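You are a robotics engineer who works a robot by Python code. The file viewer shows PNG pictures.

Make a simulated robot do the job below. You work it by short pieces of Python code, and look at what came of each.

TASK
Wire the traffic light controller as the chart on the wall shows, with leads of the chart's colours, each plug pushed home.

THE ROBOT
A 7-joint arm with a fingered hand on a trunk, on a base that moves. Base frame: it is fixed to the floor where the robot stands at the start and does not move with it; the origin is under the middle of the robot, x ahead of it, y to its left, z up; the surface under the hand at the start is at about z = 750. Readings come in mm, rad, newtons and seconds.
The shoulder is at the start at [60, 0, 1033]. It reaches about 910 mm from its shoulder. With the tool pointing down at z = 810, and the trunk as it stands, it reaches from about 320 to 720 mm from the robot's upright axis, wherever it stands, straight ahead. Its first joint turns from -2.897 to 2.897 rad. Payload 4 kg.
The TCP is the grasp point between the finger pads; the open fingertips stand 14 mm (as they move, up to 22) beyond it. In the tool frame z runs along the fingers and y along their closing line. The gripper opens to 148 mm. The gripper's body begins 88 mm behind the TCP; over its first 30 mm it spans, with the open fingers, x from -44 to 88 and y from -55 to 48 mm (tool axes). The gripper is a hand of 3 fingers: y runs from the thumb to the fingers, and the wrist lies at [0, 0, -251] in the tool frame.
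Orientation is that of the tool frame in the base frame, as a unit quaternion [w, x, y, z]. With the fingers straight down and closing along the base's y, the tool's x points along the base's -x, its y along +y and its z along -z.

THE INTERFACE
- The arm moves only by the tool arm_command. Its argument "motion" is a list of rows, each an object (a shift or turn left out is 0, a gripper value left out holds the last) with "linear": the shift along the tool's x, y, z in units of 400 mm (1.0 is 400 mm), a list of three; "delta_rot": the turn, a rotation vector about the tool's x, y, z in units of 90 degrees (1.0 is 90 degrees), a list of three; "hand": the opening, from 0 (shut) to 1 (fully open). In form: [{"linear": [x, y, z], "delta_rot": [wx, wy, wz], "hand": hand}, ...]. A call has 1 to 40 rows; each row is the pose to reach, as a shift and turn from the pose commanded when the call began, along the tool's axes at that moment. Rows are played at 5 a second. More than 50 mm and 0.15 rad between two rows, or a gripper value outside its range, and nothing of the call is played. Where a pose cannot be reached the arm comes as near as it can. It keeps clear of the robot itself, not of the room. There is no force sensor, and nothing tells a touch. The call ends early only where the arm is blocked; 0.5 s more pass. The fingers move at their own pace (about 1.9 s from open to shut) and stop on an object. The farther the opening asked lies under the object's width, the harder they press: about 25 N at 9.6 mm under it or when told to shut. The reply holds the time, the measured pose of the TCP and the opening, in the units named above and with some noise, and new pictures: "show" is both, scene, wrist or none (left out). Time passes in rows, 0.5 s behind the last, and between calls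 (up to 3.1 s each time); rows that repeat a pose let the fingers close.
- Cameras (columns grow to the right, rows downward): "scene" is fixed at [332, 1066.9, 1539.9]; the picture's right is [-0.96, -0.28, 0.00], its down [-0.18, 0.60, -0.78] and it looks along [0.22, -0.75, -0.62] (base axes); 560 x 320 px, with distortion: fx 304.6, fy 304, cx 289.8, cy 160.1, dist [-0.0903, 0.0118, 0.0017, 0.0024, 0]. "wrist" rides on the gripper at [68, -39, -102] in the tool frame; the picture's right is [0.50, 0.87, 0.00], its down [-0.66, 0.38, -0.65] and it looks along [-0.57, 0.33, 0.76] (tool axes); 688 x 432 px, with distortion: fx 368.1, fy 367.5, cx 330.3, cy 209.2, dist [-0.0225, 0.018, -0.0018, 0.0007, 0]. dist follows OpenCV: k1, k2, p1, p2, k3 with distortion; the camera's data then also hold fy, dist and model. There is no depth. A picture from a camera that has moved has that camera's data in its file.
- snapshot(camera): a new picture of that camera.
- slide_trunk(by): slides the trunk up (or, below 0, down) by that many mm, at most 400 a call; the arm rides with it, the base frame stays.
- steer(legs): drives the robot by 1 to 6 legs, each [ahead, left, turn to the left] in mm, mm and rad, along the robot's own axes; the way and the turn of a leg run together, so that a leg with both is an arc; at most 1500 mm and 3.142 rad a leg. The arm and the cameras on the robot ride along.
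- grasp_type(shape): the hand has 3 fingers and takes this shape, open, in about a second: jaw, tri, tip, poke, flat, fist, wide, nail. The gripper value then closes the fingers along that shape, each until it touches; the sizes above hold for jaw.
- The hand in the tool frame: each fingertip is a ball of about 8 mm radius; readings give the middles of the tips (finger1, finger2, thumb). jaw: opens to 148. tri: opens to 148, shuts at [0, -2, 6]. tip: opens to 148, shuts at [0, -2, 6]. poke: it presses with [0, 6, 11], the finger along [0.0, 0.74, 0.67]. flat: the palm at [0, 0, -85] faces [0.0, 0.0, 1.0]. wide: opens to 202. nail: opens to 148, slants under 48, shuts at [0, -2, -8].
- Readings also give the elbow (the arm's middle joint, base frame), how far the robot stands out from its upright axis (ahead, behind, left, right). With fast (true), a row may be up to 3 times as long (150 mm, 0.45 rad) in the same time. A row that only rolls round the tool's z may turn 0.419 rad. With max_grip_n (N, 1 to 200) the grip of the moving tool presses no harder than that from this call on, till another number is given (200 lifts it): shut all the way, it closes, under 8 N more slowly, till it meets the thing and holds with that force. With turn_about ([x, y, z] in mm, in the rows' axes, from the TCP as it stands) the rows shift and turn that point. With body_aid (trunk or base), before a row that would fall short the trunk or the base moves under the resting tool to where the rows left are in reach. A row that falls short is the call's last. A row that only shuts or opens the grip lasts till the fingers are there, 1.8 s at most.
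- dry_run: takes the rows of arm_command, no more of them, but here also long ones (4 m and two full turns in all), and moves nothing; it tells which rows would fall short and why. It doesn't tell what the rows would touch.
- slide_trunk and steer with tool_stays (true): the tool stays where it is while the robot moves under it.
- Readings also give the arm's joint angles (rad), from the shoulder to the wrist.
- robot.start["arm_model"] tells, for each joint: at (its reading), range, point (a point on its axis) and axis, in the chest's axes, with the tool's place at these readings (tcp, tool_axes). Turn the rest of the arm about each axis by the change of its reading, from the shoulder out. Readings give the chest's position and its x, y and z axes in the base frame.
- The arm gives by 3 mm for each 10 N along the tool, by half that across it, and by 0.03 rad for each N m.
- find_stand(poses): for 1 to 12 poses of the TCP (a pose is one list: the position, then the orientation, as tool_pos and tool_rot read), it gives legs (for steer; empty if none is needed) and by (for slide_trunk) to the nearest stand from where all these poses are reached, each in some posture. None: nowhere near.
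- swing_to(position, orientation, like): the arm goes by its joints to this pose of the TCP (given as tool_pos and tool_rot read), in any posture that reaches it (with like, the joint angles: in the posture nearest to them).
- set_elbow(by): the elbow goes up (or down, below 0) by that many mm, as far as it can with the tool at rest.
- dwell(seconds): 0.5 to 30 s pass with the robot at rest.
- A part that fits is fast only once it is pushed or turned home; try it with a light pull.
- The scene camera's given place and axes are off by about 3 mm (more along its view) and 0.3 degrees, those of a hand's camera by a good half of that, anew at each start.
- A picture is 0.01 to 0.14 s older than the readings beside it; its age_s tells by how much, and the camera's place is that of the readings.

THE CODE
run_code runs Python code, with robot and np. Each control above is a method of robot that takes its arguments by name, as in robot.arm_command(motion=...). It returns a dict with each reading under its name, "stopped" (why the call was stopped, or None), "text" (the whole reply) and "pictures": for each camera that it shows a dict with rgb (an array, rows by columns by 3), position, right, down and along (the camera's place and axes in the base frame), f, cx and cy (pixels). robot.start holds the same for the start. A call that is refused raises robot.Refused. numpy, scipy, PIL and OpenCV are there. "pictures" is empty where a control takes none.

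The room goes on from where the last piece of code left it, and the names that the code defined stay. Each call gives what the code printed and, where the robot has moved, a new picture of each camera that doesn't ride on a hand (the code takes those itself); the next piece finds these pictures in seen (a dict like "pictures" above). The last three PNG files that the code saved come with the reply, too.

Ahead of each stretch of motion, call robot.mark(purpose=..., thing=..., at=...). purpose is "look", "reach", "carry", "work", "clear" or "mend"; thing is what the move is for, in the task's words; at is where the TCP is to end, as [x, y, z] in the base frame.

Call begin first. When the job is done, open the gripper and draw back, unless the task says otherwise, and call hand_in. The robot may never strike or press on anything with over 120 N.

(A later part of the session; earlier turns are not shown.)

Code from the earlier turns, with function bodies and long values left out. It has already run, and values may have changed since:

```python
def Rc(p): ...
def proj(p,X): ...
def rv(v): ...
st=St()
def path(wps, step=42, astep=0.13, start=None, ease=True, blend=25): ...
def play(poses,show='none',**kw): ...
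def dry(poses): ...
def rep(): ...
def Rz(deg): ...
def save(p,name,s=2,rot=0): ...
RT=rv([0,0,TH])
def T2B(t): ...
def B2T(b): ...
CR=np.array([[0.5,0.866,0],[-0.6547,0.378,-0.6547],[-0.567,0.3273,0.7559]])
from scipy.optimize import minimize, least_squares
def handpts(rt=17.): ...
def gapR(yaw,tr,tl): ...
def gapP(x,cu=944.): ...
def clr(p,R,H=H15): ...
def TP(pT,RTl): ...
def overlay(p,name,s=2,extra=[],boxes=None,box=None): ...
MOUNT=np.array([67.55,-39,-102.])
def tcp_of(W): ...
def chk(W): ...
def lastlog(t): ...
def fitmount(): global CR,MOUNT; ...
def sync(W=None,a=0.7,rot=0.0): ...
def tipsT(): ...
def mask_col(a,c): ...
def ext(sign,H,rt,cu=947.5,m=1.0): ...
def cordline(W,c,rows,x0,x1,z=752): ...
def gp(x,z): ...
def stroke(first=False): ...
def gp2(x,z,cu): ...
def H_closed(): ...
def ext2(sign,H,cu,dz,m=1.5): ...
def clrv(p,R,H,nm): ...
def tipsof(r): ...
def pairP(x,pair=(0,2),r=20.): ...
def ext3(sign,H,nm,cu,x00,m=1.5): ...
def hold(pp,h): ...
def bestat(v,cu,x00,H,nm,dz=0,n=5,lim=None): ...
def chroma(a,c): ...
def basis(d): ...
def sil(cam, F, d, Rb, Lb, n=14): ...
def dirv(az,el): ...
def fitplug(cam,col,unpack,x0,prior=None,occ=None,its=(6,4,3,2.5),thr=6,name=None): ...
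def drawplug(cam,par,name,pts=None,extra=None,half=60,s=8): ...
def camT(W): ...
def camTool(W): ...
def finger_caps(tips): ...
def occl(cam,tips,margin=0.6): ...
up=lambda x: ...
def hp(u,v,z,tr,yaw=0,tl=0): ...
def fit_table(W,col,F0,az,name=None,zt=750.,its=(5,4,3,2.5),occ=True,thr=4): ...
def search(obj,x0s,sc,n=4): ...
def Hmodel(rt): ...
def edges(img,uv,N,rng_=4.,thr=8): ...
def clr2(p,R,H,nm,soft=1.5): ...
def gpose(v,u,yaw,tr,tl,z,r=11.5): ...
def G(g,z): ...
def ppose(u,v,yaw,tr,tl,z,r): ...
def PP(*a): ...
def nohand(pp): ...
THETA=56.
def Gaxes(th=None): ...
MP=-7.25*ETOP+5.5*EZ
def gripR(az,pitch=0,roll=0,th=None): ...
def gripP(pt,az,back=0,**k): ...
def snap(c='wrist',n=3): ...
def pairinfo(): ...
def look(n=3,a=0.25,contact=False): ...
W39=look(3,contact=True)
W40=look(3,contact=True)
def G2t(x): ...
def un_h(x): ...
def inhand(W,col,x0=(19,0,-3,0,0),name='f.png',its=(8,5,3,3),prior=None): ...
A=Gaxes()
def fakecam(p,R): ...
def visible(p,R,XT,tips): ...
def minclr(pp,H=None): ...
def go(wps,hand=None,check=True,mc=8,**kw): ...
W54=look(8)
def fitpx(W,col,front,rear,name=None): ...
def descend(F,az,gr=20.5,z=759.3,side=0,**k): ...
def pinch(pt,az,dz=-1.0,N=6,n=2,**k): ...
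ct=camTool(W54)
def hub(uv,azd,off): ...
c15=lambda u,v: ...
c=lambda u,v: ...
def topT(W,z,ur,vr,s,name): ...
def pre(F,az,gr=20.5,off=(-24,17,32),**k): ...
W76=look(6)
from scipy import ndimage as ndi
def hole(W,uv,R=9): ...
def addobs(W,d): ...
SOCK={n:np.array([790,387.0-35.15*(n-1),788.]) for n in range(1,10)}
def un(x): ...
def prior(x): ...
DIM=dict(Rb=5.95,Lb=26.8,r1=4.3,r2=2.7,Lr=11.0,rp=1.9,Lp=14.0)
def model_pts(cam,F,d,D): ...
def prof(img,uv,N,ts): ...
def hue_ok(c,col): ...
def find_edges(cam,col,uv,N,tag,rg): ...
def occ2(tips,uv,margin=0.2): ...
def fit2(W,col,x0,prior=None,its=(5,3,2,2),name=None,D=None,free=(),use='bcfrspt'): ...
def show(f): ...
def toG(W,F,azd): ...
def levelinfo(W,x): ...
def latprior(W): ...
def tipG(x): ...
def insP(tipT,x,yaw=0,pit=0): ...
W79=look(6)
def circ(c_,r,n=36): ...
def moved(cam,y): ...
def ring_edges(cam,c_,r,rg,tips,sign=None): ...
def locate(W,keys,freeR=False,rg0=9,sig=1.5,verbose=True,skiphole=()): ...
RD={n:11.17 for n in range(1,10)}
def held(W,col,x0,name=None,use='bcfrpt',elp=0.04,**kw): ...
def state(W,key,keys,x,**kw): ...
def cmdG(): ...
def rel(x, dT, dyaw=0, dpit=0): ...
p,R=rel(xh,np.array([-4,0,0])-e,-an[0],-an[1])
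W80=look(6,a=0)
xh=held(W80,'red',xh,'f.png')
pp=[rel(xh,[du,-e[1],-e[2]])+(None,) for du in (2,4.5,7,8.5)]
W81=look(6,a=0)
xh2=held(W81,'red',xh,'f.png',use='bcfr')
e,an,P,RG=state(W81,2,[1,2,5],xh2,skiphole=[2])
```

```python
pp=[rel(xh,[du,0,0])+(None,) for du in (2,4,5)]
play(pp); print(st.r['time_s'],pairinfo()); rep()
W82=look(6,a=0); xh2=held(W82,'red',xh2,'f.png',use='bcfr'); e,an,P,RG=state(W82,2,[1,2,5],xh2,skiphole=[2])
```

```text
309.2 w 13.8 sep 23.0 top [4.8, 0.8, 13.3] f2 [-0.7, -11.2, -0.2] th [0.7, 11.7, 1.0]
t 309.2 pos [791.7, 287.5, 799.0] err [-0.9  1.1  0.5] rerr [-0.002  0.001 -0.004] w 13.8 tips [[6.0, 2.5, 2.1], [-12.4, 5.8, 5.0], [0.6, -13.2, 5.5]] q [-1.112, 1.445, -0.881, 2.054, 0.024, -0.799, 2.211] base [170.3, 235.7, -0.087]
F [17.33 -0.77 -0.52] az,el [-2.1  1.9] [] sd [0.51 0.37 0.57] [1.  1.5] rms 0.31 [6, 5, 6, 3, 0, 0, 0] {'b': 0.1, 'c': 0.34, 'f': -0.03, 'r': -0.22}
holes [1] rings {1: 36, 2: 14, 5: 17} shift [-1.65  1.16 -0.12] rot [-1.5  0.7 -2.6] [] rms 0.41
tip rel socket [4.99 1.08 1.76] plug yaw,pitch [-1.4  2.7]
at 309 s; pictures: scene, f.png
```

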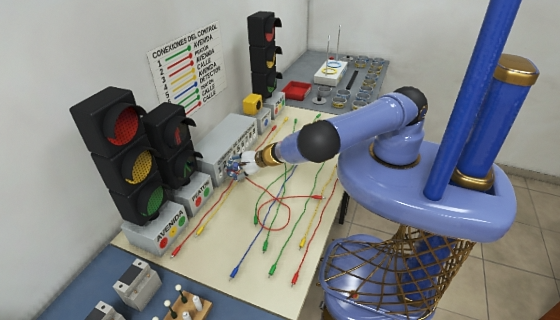

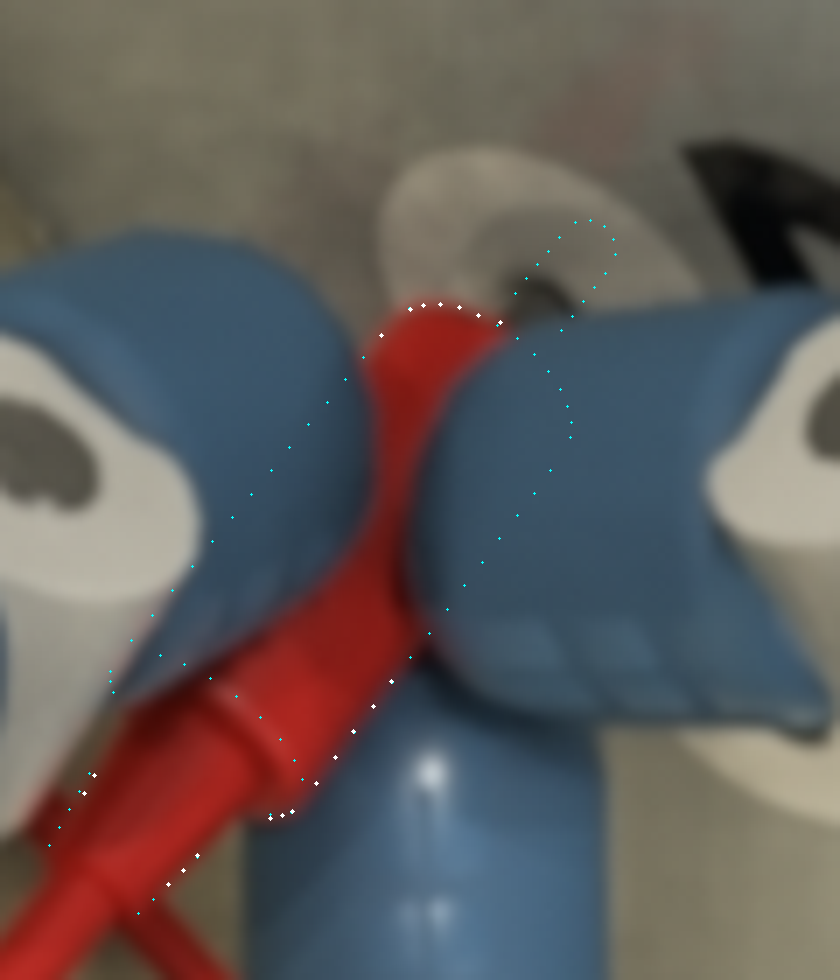

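```python
def seated(W,col,key,keys,x0,name=None,use='bcfr',tilt=0.08,free=()):
    P,RG,c2=locate(W,keys,skiphole=[key]); s_=(SOCK[key]-P)@RG
    def pr(y):
        dd=dirv(y[3],y[4]); v=s_-y[:3]; v=v-(v@dd)*dd; dT=RG@dd; return list(v[1:]/0.15)+list(dT[1:]/tilt)
    f=fit2(W,col,np.array(x0,float),prior=pr,use=use,name=name,free=free); x=f['x']; show(f); dd=RG@dirv(x[3],x[4]); gap=SOCK[key][0]-(P+RG@x[:3])[0]
    g=(np.array(W['tips'])-MP)@A; m=g[1:].mean(0); dg=dirv(x[3],x[4]); c_=x[:3]+(m[0]-x[0])/dg[0]*dg
    print('GAP %.2f'%gap,'yaw,pitch',np.degrees([np.arctan2(dd[1],dd[0]),np.arcsin(dd[2])]).round(1),'pair mid - axis',(m-c_).round(1),'pair rel socket',(P+RG@m-SOCK[key]).round(1))
    return x[:5],gap,dd,P,RG
for W in (W81,W82): xs,gap,dd,P,RG=seated(W,'red',2,[1,2,5],xh2,'f.png')
```

```text
holes [1] rings {1: 36, 2: 19, 5: 14} shift [-0.79  0.38 -0.96] rot [-2.1  0.2 -2.2] [] rms 0.38
F [19.28 -1.19 -1.24] az,el [-1.4  1. ] [] sd [0.6  0.33 0.39] [1.4 2.1] rms 0.46 [6, 3, 7, 3, 0, 0, 0] {'b': 0.01, 'c': -0.07, 'f': -0.11, 'r': -1.03}
GAP 10.73 yaw,pitch [-0.7  1.9] pair mid - axis [-0.   0.4  2.3] pair rel socket [-29.8   0.9   1.4]
holes [1] rings {1: 36, 2: 14, 5: 17} shift [-1.65  1.16 -0.12] rot [-1.5  0.7 -2.6] [] rms 0.41
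F [18.75 -1.9  -2.07] az,el [-1.6  2.4] [] sd [0.55 0.31 0.29] [1.5 2.4] rms 0.44 [6, 6, 6, 3, 0, 0, 0] {'b': -0.04, 'c': 0.03, 'f': -0.14, 'r': -0.93}
GAP 7.19 yaw,pitch [-1.   3.2] pair mid - axis [0.  1.6 3.2] pair rel socket [-26.    2.3   1.8]
at 309 s; pictures: f.png
```

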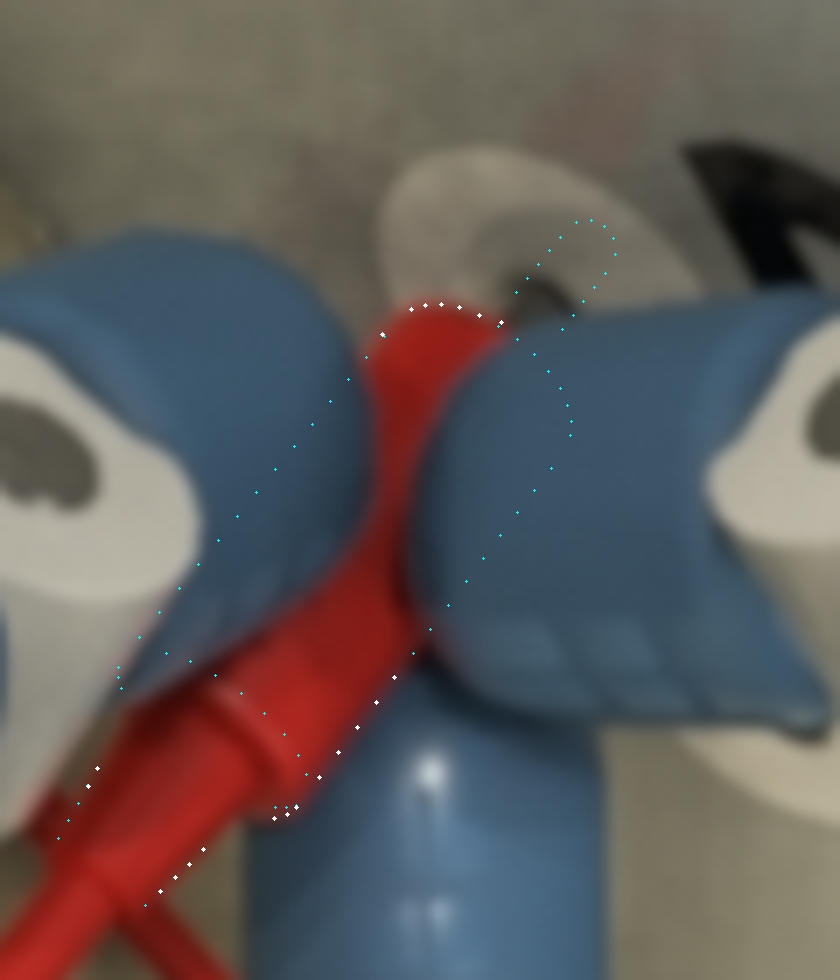

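```python
pp=[rel(xh,dv)+(None,) for dv in ([0.5,-1.2,0],[2.5,-1.7,0],[4.5,-1.7,0],[6,-1.7,0])]
play(pp); print(st.r['time_s'],pairinfo()); rep()
W83=look(6,a=0); xs,gap,dd,P,RG=seated(W83,'red',2,[1,2,5],xs,'f.png'); xh2=held(W83,'red',xs,use='bcfr')
```

```text
310.4 w 13.8 sep 23.0 top [4.8, 0.8, 13.3] f2 [-0.7, -11.2, -0.2] th [0.7, 11.7, 1.0]
t 310.4 pos [794.9, 285.8, 799.5] err [-3.5  1.6  1. ] rerr [ 0.002  0.002 -0.002] w 13.8 tips [[6.0, 2.5, 2.1], [-12.4, 5.8, 5.0], [0.6, -13.2, 5.5]] q [-1.094, 1.44, -0.88, 2.039, 0.009, -0.796, 2.21] base [170.3, 235.7, -0.087]
holes [1, 5] rings {1: 36, 5: 20, 2: 8} shift [-2.51  2.05 -0.17] rot [-4.2  2.  -1.8] [] rms 0.44
F [13.5  -1.15 -1.84] az,el [-0.7  1.8] [] sd [0.55 0.28 0.3 ] [1.6 2.5] rms 0.25 [8, 4, 2, 3, 0, 0, 0] {'b': 0.04, 'c': 0.04, 'f': -0.25, 'r': -0.44}
GAP 7.43 yaw,pitch [0.  2.4] pair mid - axis [0.  1.2 2.7] pair rel socket [-21.    1.3   1.8]
F [12.52 -0.17 -0.69] az,el [-0.8  1.4] [] sd [0.43 0.36 0.46] [1.2 1.8] rms 0.13 [8, 3, 2, 3, 0, 0, 0] {'b': 0.0, 'c': 0.21, 'f': 0.02, 'r': -0.04}
at 310 s; pictures: scene, f.png
```

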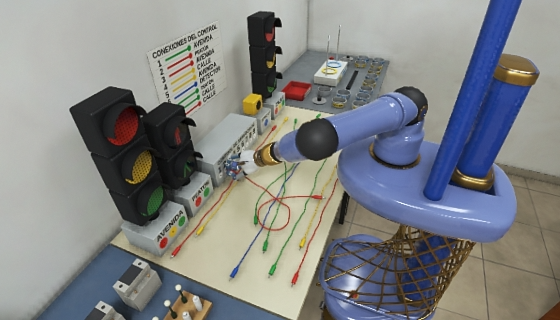

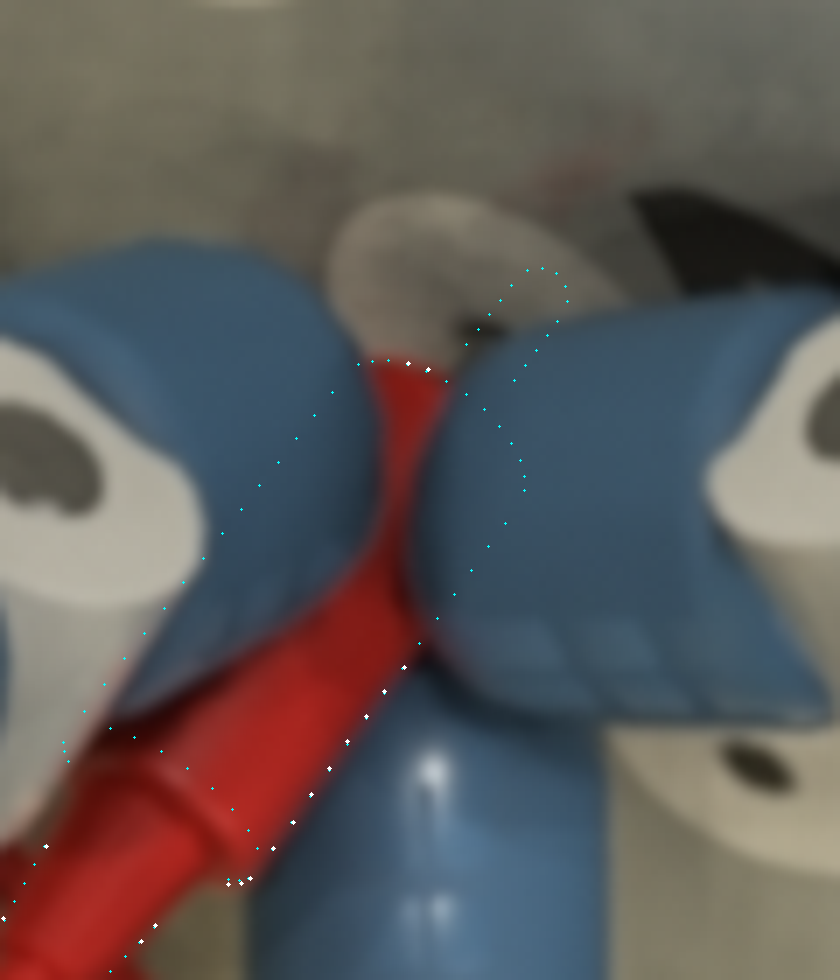

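```python
CT=np.array([0,0,6.0])
def axP(cT,th=72,yaw=0):
    R=gripR(yaw,pitch=th-THETA); return TP(np.array(cT,float)-R@CT,R)
Pc,RGc=cmdG(); print('camera-based minus commanded pair',(P-Pc).round(2))
for th in (72,76):
    p,R=axP(SOCK[2]-[19,0,0],th); Hh,nmh=Hmodel(19.); X=B2T(p+Hh[:,:3]@R.T); print(th,{str(nm):float((X[:,2]-Hh[:,3])[nmh==nm].min().round(1)) for nm in set(nmh)},clr(B2T(p),RT.T@R,Hh))
p0,R0=rel(xh,[-3.5,0,0])
play([(p0,R0,22/148)]*2,max_grip_n=200); print(st.r['time_s'],pairinfo()); rep()
W84=look(6,a=0); xs,gap,dd,P,RG=seated(W84,'red',2,[1,2,5],xs+[1,0,0,0,0],'f.png'); f=fit2(W84,'red',xs,use='bcfr'); show(f); state(W84,2,[1,2,5],f['x'],skiphole=[2]); print((P-cmdG()[0]).round(2))
```

```text
camera-based minus commanded pair [-2.85  1.54 -0.02]
72 {'f1': 797.6, 'th': 768.3, 'palm': 772.2, 'f2': 768.8, 'wrist': 824.4, 'cam': 842.3} 4.628677106875898
76 {'f1': 797.9, 'th': 764.7, 'palm': 764.8, 'f2': 765.2, 'wrist': 807.2, 'cam': 834.4} 5.903483983606179
311.3 w 20.5 sep 28.8 top [6.0, 0.3, 16.9] f2 [-2.0, -14.7, -2.6] th [-0.9, 13.9, -0.0]
t 311.3 pos [795.3, 283.7, 800.3] err [ 0.3 -0.8  1.8] rerr [-0.002 -0.001 -0.003] w 20.5 tips [[8.9, 4.8, 1.0], [-16.5, 7.5, 5.3], [0.2, -15.9, 4.8]] q [-1.094, 1.442, -0.88, 2.044, 0.016, -0.801, 2.206] base [170.4, 235.6, -0.087]
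holes [1, 5] rings {1: 36, 2: 9, 5: 26} shift [ 0.48  0.63 -0.26] rot [-1.4  0.  -2.7] [] rms 0.47
F [13.43  0.28 -1.42] az,el [-1.4 -0.6] [] sd [0.53 0.29 0.31] [1.4 2.2] rms 0.29 [10, 5, 7, 5, 0, 0, 0] {'b': -0.02, 'c': -0.01, 'f': -0.14, 'r': -0.6}
GAP 7.87 yaw,pitch [-0.7  0.2] pair mid - axis [ 0.  -1.1 -0.1] pair rel socket [-22.7  -0.7  -0.1]
F [12.73  0.92 -0.51] az,el [-1.4 -0.5] [] sd [0.69 0.41 0.44] [1.9 3.1] rms 0.17 [10, 4, 7, 5, 0, 0, 0] {'b': 0.04, 'c': 0.24, 'f': -0.0, 'r': -0.13}
holes [1, 5] rings {1: 36, 2: 9, 5: 26} shift [ 0.48  0.63 -0.26] rot [-1.4  0.  -2.7] [] rms 0.47
tip rel socket [5.06 0.71 1.02] plug yaw,pitch [-0.7  0.3]
[ 0.3   0.3  -0.17]
at 311 s; pictures: scene, f.png
```

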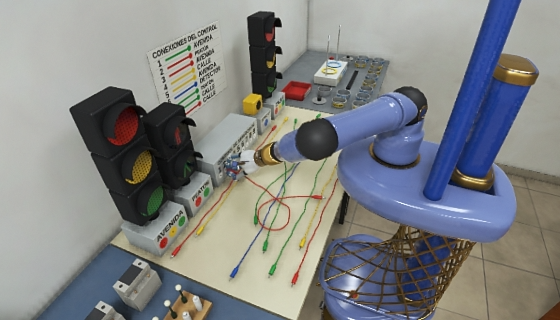

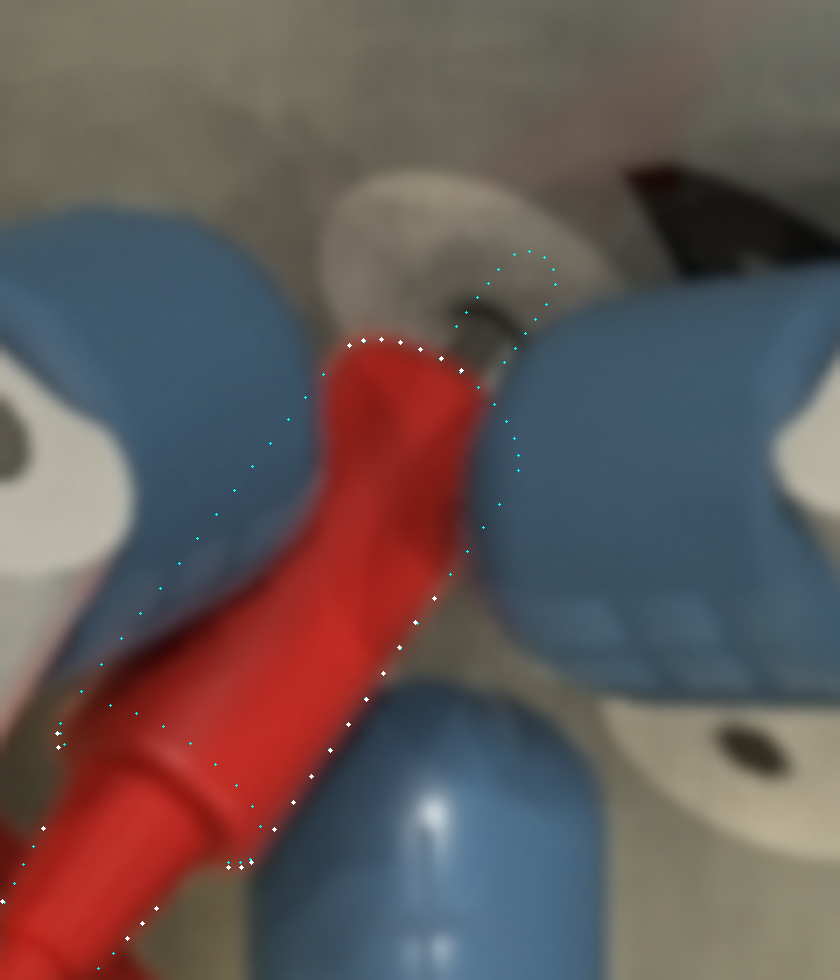

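```python
for k_ in DIM: DIM[k_]=float(DIM[k_])*6/5.95
print(DIM)
off=P-cmdG()[0]
cT=SOCK[2]-[gap+19.5,0,0]-off
pp=path([axP(cT,73)],astep=0.1,step=6); print(len(pp),dry(pp)[:200])
play(nohand(pp)); print(st.r['time_s'],st.r['grip_width'],st.r['fingertips']); rep()
W85=look(6,a=0); save(W85,'w.png',2)
P,RG,c2=locate(W85,[1,2,3,5],skiphole=[2]); Cc=P+RG@((CT-MP)@A); print('C rel socket',(Cc-SOCK[2]).round(2))
```

```text
{'Rb': 6.0, 'Lb': 26.984873949579832, 'r1': 4.265546218487395, 'r2': 2.6117647058823525, 'Lr': 11.092436974789916, 'rp': 1.6941176470588235, 'Lp': 13.764705882352942}
5 every row is in reach
fingertips at the last pose, as now bent (base frame): [[788.0, 285.0, 800.0], [784.0, 271.0, 780.0], [787.0, 299.0, 781.0]]
312.8 21.4 [[15.4, 9.2, 6.7], [-16.1, 9.2, 5.7], [0.0, -18.7, 6.0]]
t 312.8 pos [782.0, 284.6, 790.2] err [-1.9 -1.1  0.3] rerr [ 0.002  0.001 -0.003] w 21.4 tips [[15.4, 9.2, 6.7], [-16.1, 9.2, 5.7], [0.0, -18.7, 6.0]] q [-1.246, 1.726, -0.838, 2.005, 0.569, -0.913, 2.131] base [170.3, 235.7, -0.087]
holes [1, 5] rings {1: 36, 3: 13, 5: 36, 2: 10} shift [-0.82  0.31 -0.69] rot [-1.9 -0.8 -0.9] [] rms 0.35
C rel socket [-28.48  -0.22  -0.32]
at 313 s; pictures: scene, w.png
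```

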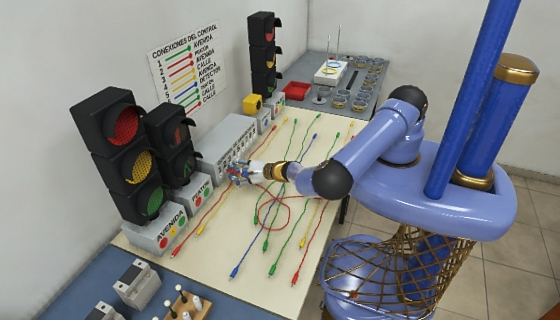

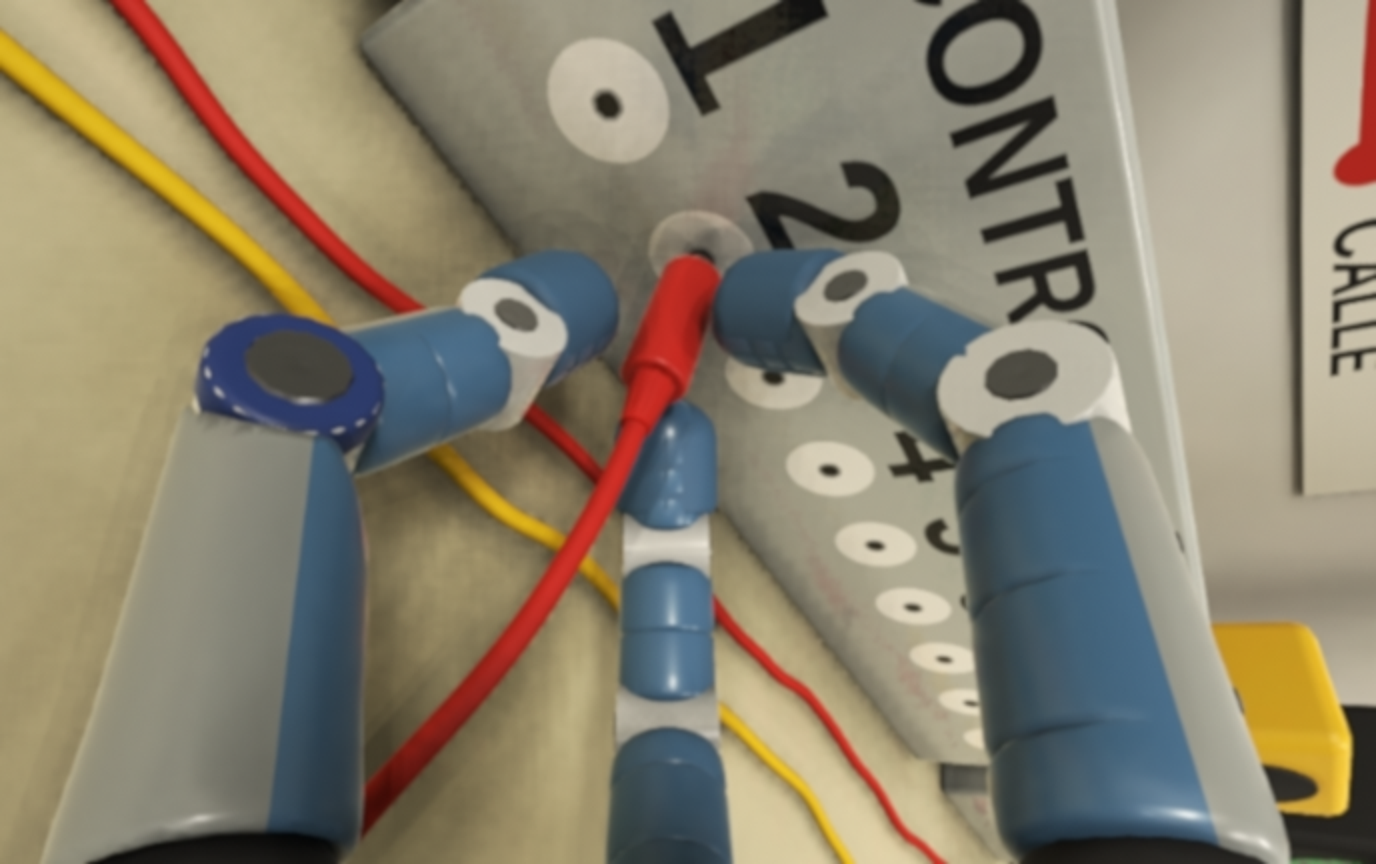

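```python
def shiftT(dT,h=None): return (st.p+T2B(np.array(dT,float)),st.R,h)
def inspect_(W,col,key,keys,gap0,name='f.png',use='bcfr'):
    P,RG,c2=locate(W,keys,skiphole=[key]); f=(SOCK[key]-[gap0,0,0]-P)@RG; dd=np.array([1.,0,0])@RG
    out=seated(W,col,key,keys,np.r_[f,np.arctan2(dd[1],dd[0]),np.arcsin(dd[2])],name,use=use,tilt=0.03)
    Cc=P+RG@((CT-MP)@A); print('C rel socket',(Cc-SOCK[key]).round(2),'lag',(P-cmdG()[0]).round(2)); return out
play([shiftT([1.8,0.2,0.3],0.0)]*2,max_grip_n=20); print(st.r['time_s'],st.r['grip_width'],st.r['fingertips'])
W86=look(4,a=0); xs,gap,dd,P,RG=inspect_(W86,'red',2,[1,2,3,4,5,6],7.9,'f0.png')
play([shiftT([du,0,0]) for du in (2.5,5.5,8.5,11)]); print(st.r['time_s'],st.r['grip_width'],st.r['fingertips']); rep()
W87=look(4,a=0); save(W87,'w.png',2); xs,gap,dd,P,RG=inspect_(W87,'red',2,[1,2,3,4,5,6],1)
```

```text
313.7 9.6 [[12.6, 6.7, 6.4], [-11.3, 6.0, 6.5], [0.6, -13.3, 5.9]]
holes [1, 4, 5] rings {1: 36, 3: 10, 4: 36, 5: 25, 6: 14, 2: 12} shift [-0.49  0.93 -1.12] rot [-1.7  0.6  0.2] [] rms 0.34
holes [1, 4, 5] rings {1: 36, 3: 10, 4: 36, 5: 25, 6: 14, 2: 12} shift [-0.49  0.93 -1.12] rot [-1.7  0.6  0.2] [] rms 0.34
F [22.95 -0.63  0.55] az,el [  1.  -15.1] [] sd [0.37 0.17 0.28] [0.9 0.9] rms 0.29 [9, 10, 7, 6, 0, 0, 0] {'b': -0.13, 'c': -0.04, 'f': -0.13, 'r': -0.27}
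GAP 7.19 yaw,pitch [0.6 1.9] pair mid - axis [-0.   1.5 -6.2] pair rel socket [-28.1   1.2  -6.8]
C rel socket [-26.37   0.7   -0.58] lag [-0.51  0.83 -1.05]
314.9 9.9 [[10.2, 5.8, 5.1], [-9.6, 5.1, 5.1], [0.2, -11.4, 5.2]]
t 314.9 pos [792.4, 284.3, 790.8] err [-4.2 -0.5  0.6] rerr [ 0.002 -0.002 -0.002] w 9.9 tips [[10.2, 5.8, 5.1], [-9.6, 5.1, 5.1], [0.2, -11.4, 5.2]] q [-1.225, 1.723, -0.848, 1.976, 0.559, -0.901, 2.121] base [170.2, 235.7, -0.087]
holes [1, 3, 4, 5] rings {1: 36, 3: 10, 4: 36, 5: 24, 6: 13} shift [-4.3   1.29 -0.5 ] rot [-0.5 -0.3 -1.8] [] rms 0.35
holes [1, 3, 4, 5] rings {1: 36, 3: 10, 4: 36, 5: 24, 6: 13} shift [-4.3   1.29 -0.5 ] rot [-0.5 -0.3 -1.8] [] rms 0.35
F [20.73 -0.96  1.06] az,el [  1.3 -17.2] [] sd [0.28 0.14 0.26] [0.8 0.7] rms 0.3 [6, 10, 7, 6, 0, 0, 0] {'b': -0.37, 'c': 0.09, 'f': -0.06, 'r': -0.29}
GAP 2.35 yaw,pitch [ 1.  -0.1] pair mid - axis [ 0.   1.8 -5.8] pair rel socket [-21.7   1.4  -5.1]
C rel socket [-19.26   0.98   0.04] lag [-4.38  1.11 -0.44]
at 315 s; pictures: scene, f0.png, w.png, f.png
```

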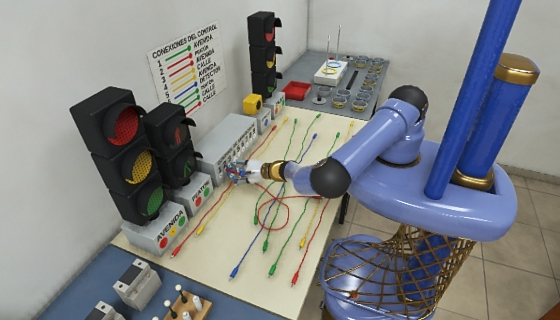

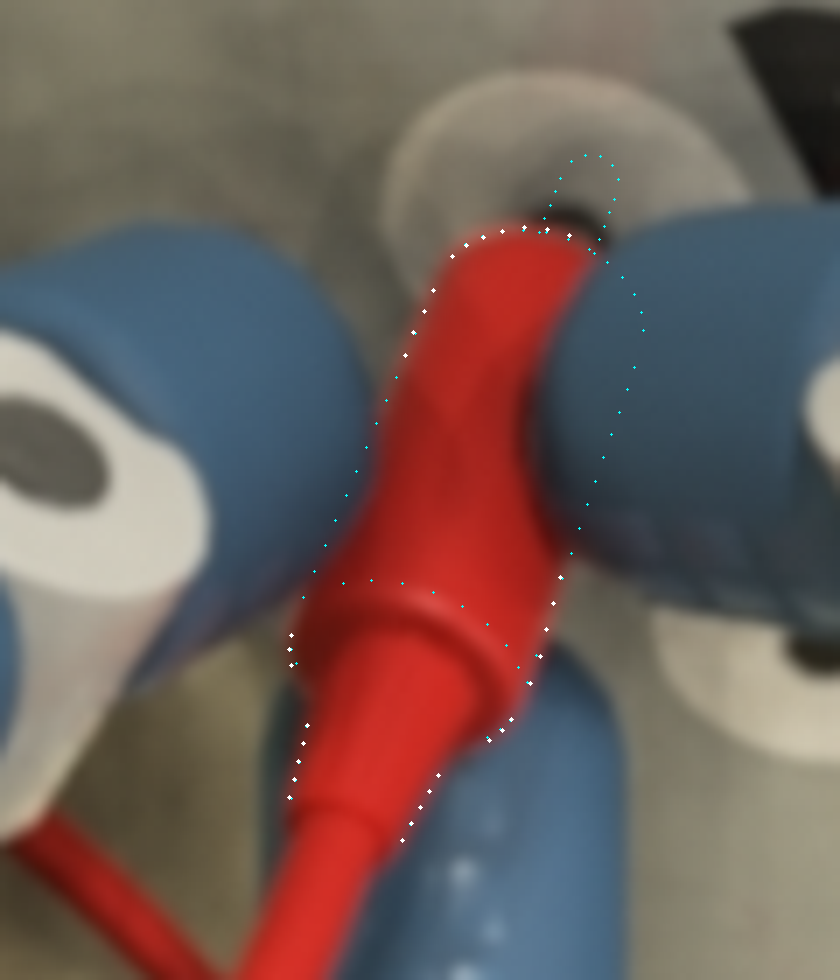

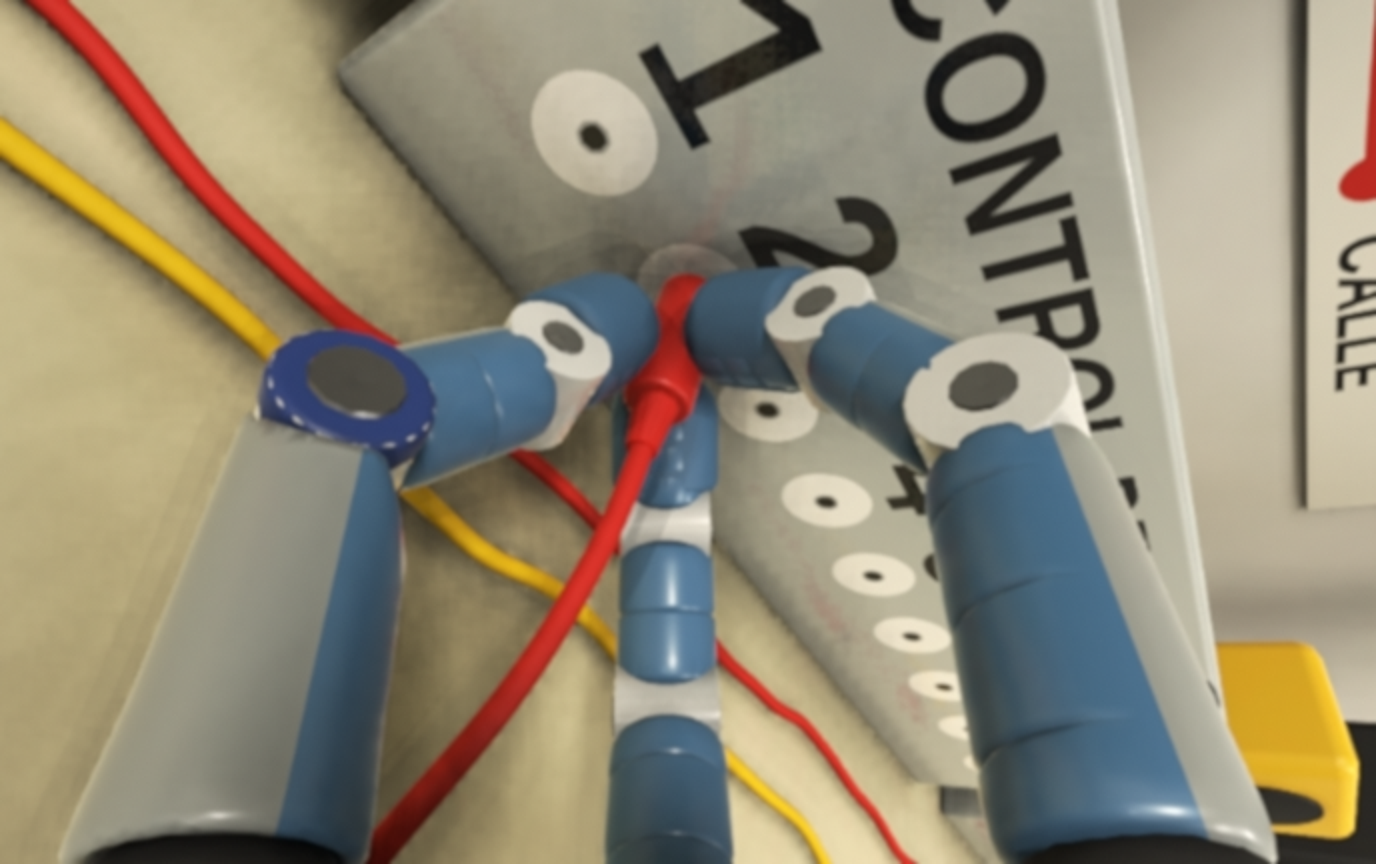

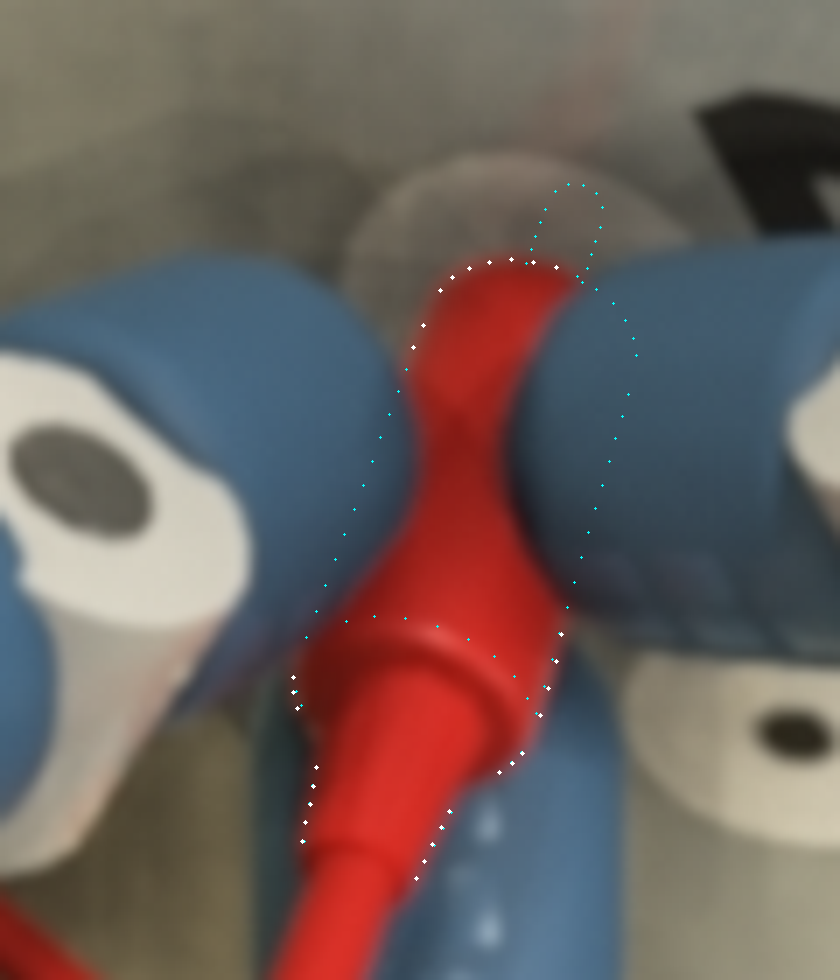

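```python
play([shiftT([du,-0.4,0]) for du in (2.5,5,6)]); print(st.r['time_s'],st.r['grip_width'],st.r['fingertips']); rep()
W88=look(4,a=0); xs,gap,dd,P,RG=inspect_(W88,'red',2,[1,2,3,4,5,6],0.5)
```

```text
315.7 10.4 [[10.2, 5.8, 5.1], [-9.6, 4.6, 4.1], [0.2, -11.4, 5.2]]
t 315.7 pos [795.1, 286.5, 790.4] err [-7.5  2.7  0.2] rerr [ 0.002 -0.002 -0.002] w 10.4 tips [[10.2, 5.8, 5.1], [-9.6, 4.6, 4.1], [0.2, -11.4, 5.2]] q [-1.215, 1.723, -0.852, 1.965, 0.553, -0.901, 2.119] base [170.1, 235.7, -0.087]
holes [1, 3, 4, 5] rings {1: 36, 3: 11, 4: 36, 5: 24, 6: 14, 2: 6} shift [-7.82  1.58 -0.35] rot [-1.1  0.3 -1.8] [] rms 0.39
holes [1, 3, 4, 5] rings {1: 36, 3: 11, 4: 36, 5: 24, 6: 14, 2: 6} shift [-7.82  1.58 -0.35] rot [-1.1  0.3 -1.8] [] rms 0.39
F [20.09 -0.79  1.07] az,el [  1.4 -17. ] [] sd [0.25 0.13 0.24] [0.7 0.7] rms 0.31 [6, 10, 7, 6, 0, 0, 0] {'b': -0.37, 'c': 0.07, 'f': -0.06, 'r': -0.31}
GAP 0.52 yaw,pitch [1.2 0.1] pair mid - axis [ 0.   1.9 -5.5] pair rel socket [-19.8   1.4  -4.9]
C rel socket [-16.82   0.83   0.18] lag [-7.94  1.36 -0.29]
at 316 s; pictures: scene, f.png
```

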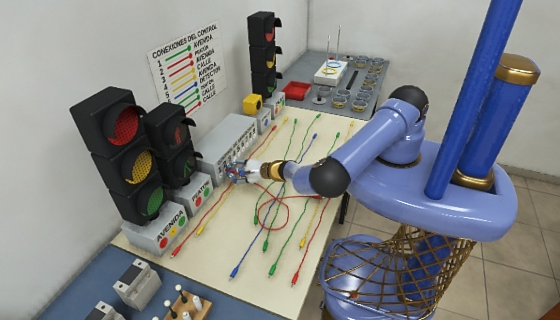

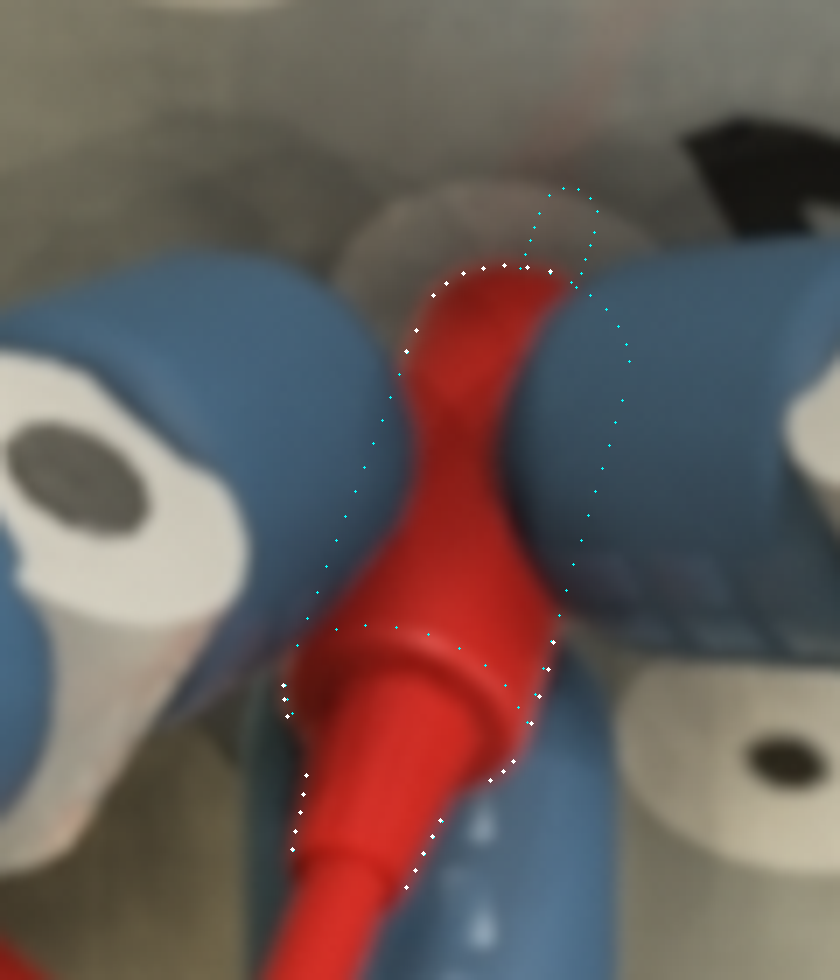

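```python
play([shiftT([du,0,0]) for du in (2,3)]); print(st.r['time_s'],st.r['grip_width'],st.r['fingertips'])
W89=look(4,a=0); xs,gap,dd,P,RG=inspect_(W89,'red',2,[1,2,3,4,5,6],0.5,None)
lag=(P-cmdG()[0])[0]
play([shiftT([du,0,0]) for du in (lag*0.5,lag-0.5,lag-2.8)]); print(st.r['time_s'],st.r['grip_width'],st.r['fingertips'])
W90=look(4,a=0); xs,gap,dd,P,RG=inspect_(W90,'red',2,[1,2,3,4,5,6],0.5)
```

```text
316.4 10.5 [[8.6, 6.1, 4.2], [-10.3, 4.0, 3.6], [0.2, -11.4, 5.2]]
holes [1] rings {1: 36, 4: 36, 5: 22, 6: 12} shift [-9.79  1.71  0.02] rot [-1.2 -0.5 -2.6] [] rms 0.27
holes [1] rings {1: 36, 4: 36, 5: 22, 6: 12} shift [-9.79  1.71  0.02] rot [-1.2 -0.5 -2.6] [] rms 0.27
F [19.25 -0.81  0.79] az,el [  1.1 -16.9] [] sd [0.25 0.13 0.23] [0.7 0.7] rms 0.28 [4, 10, 7, 6, 0, 0, 0] {'b': -0.55, 'c': 0.02, 'f': -0.05, 'r': -0.17}
GAP 0.23 yaw,pitch [0.8 0.1] pair mid - axis [ 0.   1.9 -5.3] pair rel socket [-19.1   1.6  -4.9]
C rel socket [-15.8    0.87   0.62] lag [-9.93  1.39  0.15]
317.1 10.4 [[10.1, 5.2, 5.5], [-8.8, 4.8, 4.3], [0.2, -11.4, 5.2]]
holes [1, 3, 4, 5] rings {1: 36, 3: 10, 4: 36, 5: 24, 6: 12} shift [ 0.91  1.36 -0.47] rot [-1.4 -0.9 -0.2] [] rms 0.37
holes [1, 3, 4, 5] rings {1: 36, 3: 10, 4: 36, 5: 24, 6: 12} shift [ 0.91  1.36 -0.47] rot [-1.4 -0.9 -0.2] [] rms 0.37
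F [20.94 -0.69  0.66] az,el [  0.9 -17. ] [] sd [0.25 0.13 0.24] [0.7 0.7] rms 0.28 [6, 10, 7, 6, 0, 0, 0] {'b': -0.41, 'c': 0.01, 'f': -0.06, 'r': -0.2}
GAP 0.41 yaw,pitch [0.7 0.3] pair mid - axis [-0.   1.7 -5. ] pair rel socket [-20.4   1.5  -4.6]
C rel socket [-17.64   0.73   0.2 ] lag [ 1.    1.27 -0.29]
at 317 s; pictures: scene, f.png
```

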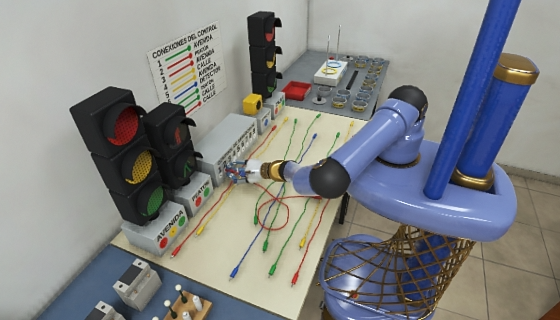

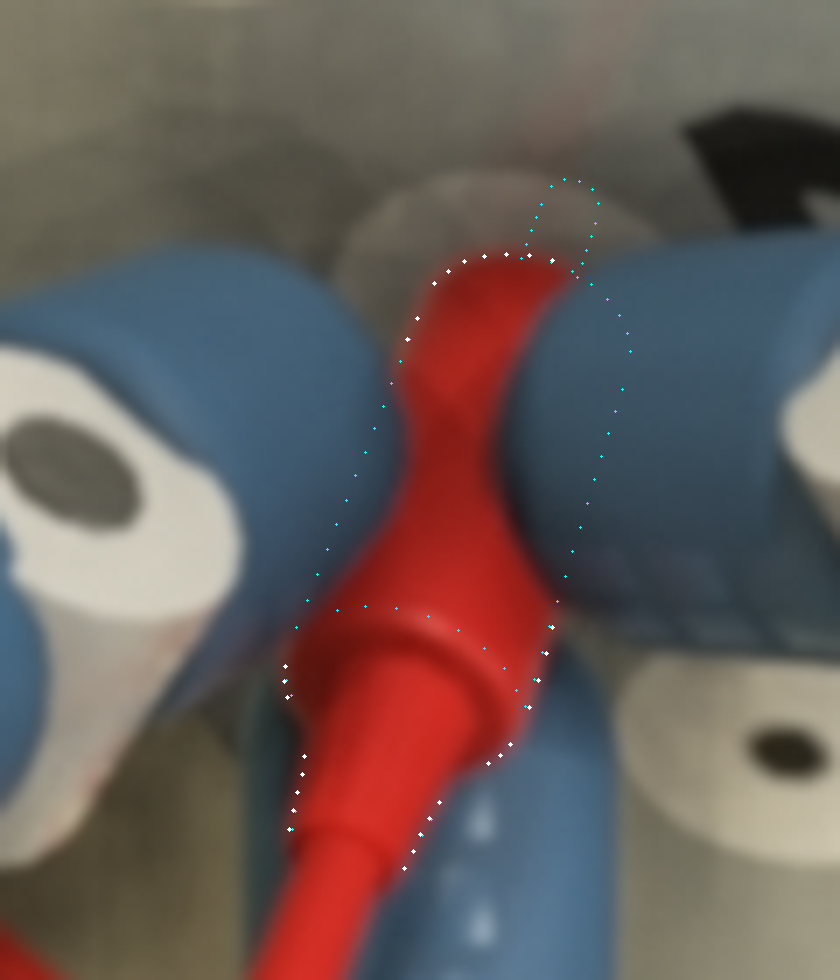

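```python
DONE={2:'red'}
def release_rows(key,th=73):
    P0,RG0=cmdG(); Cc=P0+RG0@((CT-MP)@A); h=22/148
    a=(st.p.copy(),st.R.copy(),h); b=axP(Cc+[-2,0,7],th-4); c_=axP(Cc+[-14,0,26],th-12)
    return [a,a,b+(h,),c_+(h,)]
F0=np.array([416.5,334,759.]); az=-165
rr=release_rows(2)
for wp in ([gripP([690,350,880],-25,pitch=-8),gripP([540,350,880],-100,pitch=-20),pre(F0,az,pitch=-8)],
           [gripP([690,350,880],25,pitch=-8),gripP([540,350,880],110,pitch=-20),pre(F0,az+360,pitch=-8)]):
    pp=rr+hold(path(wp,start=rr[-1][:2]),19/148); print(len(pp),minclr(pp[2:]),dry(pp)[:330])
print({k_:v for k_,v in robot.start['arm_model'].items()} if isinstance(robot.start['arm_model'],dict) else robot.start['arm_model'])
```

```text
29 5.8 every row is in reach
fingertips at the last pose, as now bent (base frame): [[478.0, 286.0, 809.0], [488.0, 297.0, 797.0], [491.0, 279.0, 796.0]]
33 5.8 would fall short: row 30 (row 30: the arm would meet the robot's body; short by 7.0 mm and 4.311 rad; another posture of the arm reaches the last pose; with body_aid the robot looks for a place from which the rows are in reach)
fingertips at the last pose, as now bent (base frame): [[478.0, 286.0, 809.0], [488.0, 297.0, 797.0], 
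{'at': [0.76829, 0.13439, 0.02269, 1.65754, -0.00314, 1.34966, -2.31588], 'range': [[-2.86234, 2.86234], [-1.46608, 2.05949], [-2.56563, 2.56563], [0.03491, 2.56563], [-2.86234, 2.86234], [-2.00713, 2.00713], [-3.00197, 3.00197]], 'point': [[60.0, 0.0, -161.7], [60.0, 0.0, 0.2], [69.7, -9.4, 100.3], [119.0, -55.9, 328.9], [199.0, -129.9, 341.8], [356.8, -275.3, 293.6], [356.8, -275.3, 223.6]], 'axis': [[0.0, 0.0, -1.0], [0.6949, 0.7191, 0.0], [0.0964, -0.0932, 0.991], [0.6785, 0.7346, 0.0031], [0.7172, -0.6615, -0.2193], [0.678, 0.7351, 0.0], [0.0, 0.0, -1.0]], 'slides': [False, False, False, False, False, False, False], 'tcp': [356.8, -275.4, 42.9], 'tool_axes': [[-1.0, 0.0, 0.0], [0.0, 1.0, 0.0], [0.0, 0.0, -1.0]]}
at 317 s; pictures: scene
```

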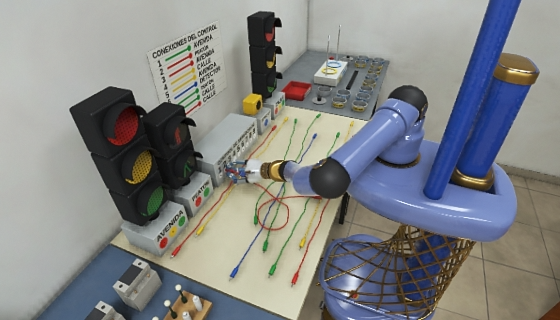

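```python
robot.mark(purpose='clear',thing='plug in socket 2',at=rr[-1][0].round().tolist())
play(rr,max_grip_n=200); print(st.r['time_s'],st.r['grip_width'])
W91=look(4); save(W91,'a.png',1.5)
wp=[gripP([690,350,880],-25,pitch=-8),gripP([540,350,880],-100,pitch=-20),pre(F0,az,pitch=-8)]
robot.mark(purpose='reach',thing='other plug of the red lead',at=wp[-1][0].round().tolist())
go(wp,hand=19/148,astep=0.14); rep(); print(B2T(st.r['elbow']).round())
W92=look(5); save(W92,'w.png',2); print(W92['res'])
```

```text
319.2 20.2
t 326.1 pos [491.2, 288.0, 803.5] err [ 1.7 -0.1  0.4] rerr [-0.    -0.002 -0.001] w 17.7 tips [[14.4, 8.8, 6.1], [-15.7, 9.3, 6.5], [-0.5, -18.8, 5.9]] q [0.375, 1.356, 0.885, 1.752, 2.375, -1.449, 1.744] base [163.8, 233.5, -0.09]
[ 530.  150. 1179.]
[0.85083324 0.20752208 1.07781954]
at 326 s; pictures: scene, a.png, w.png
```

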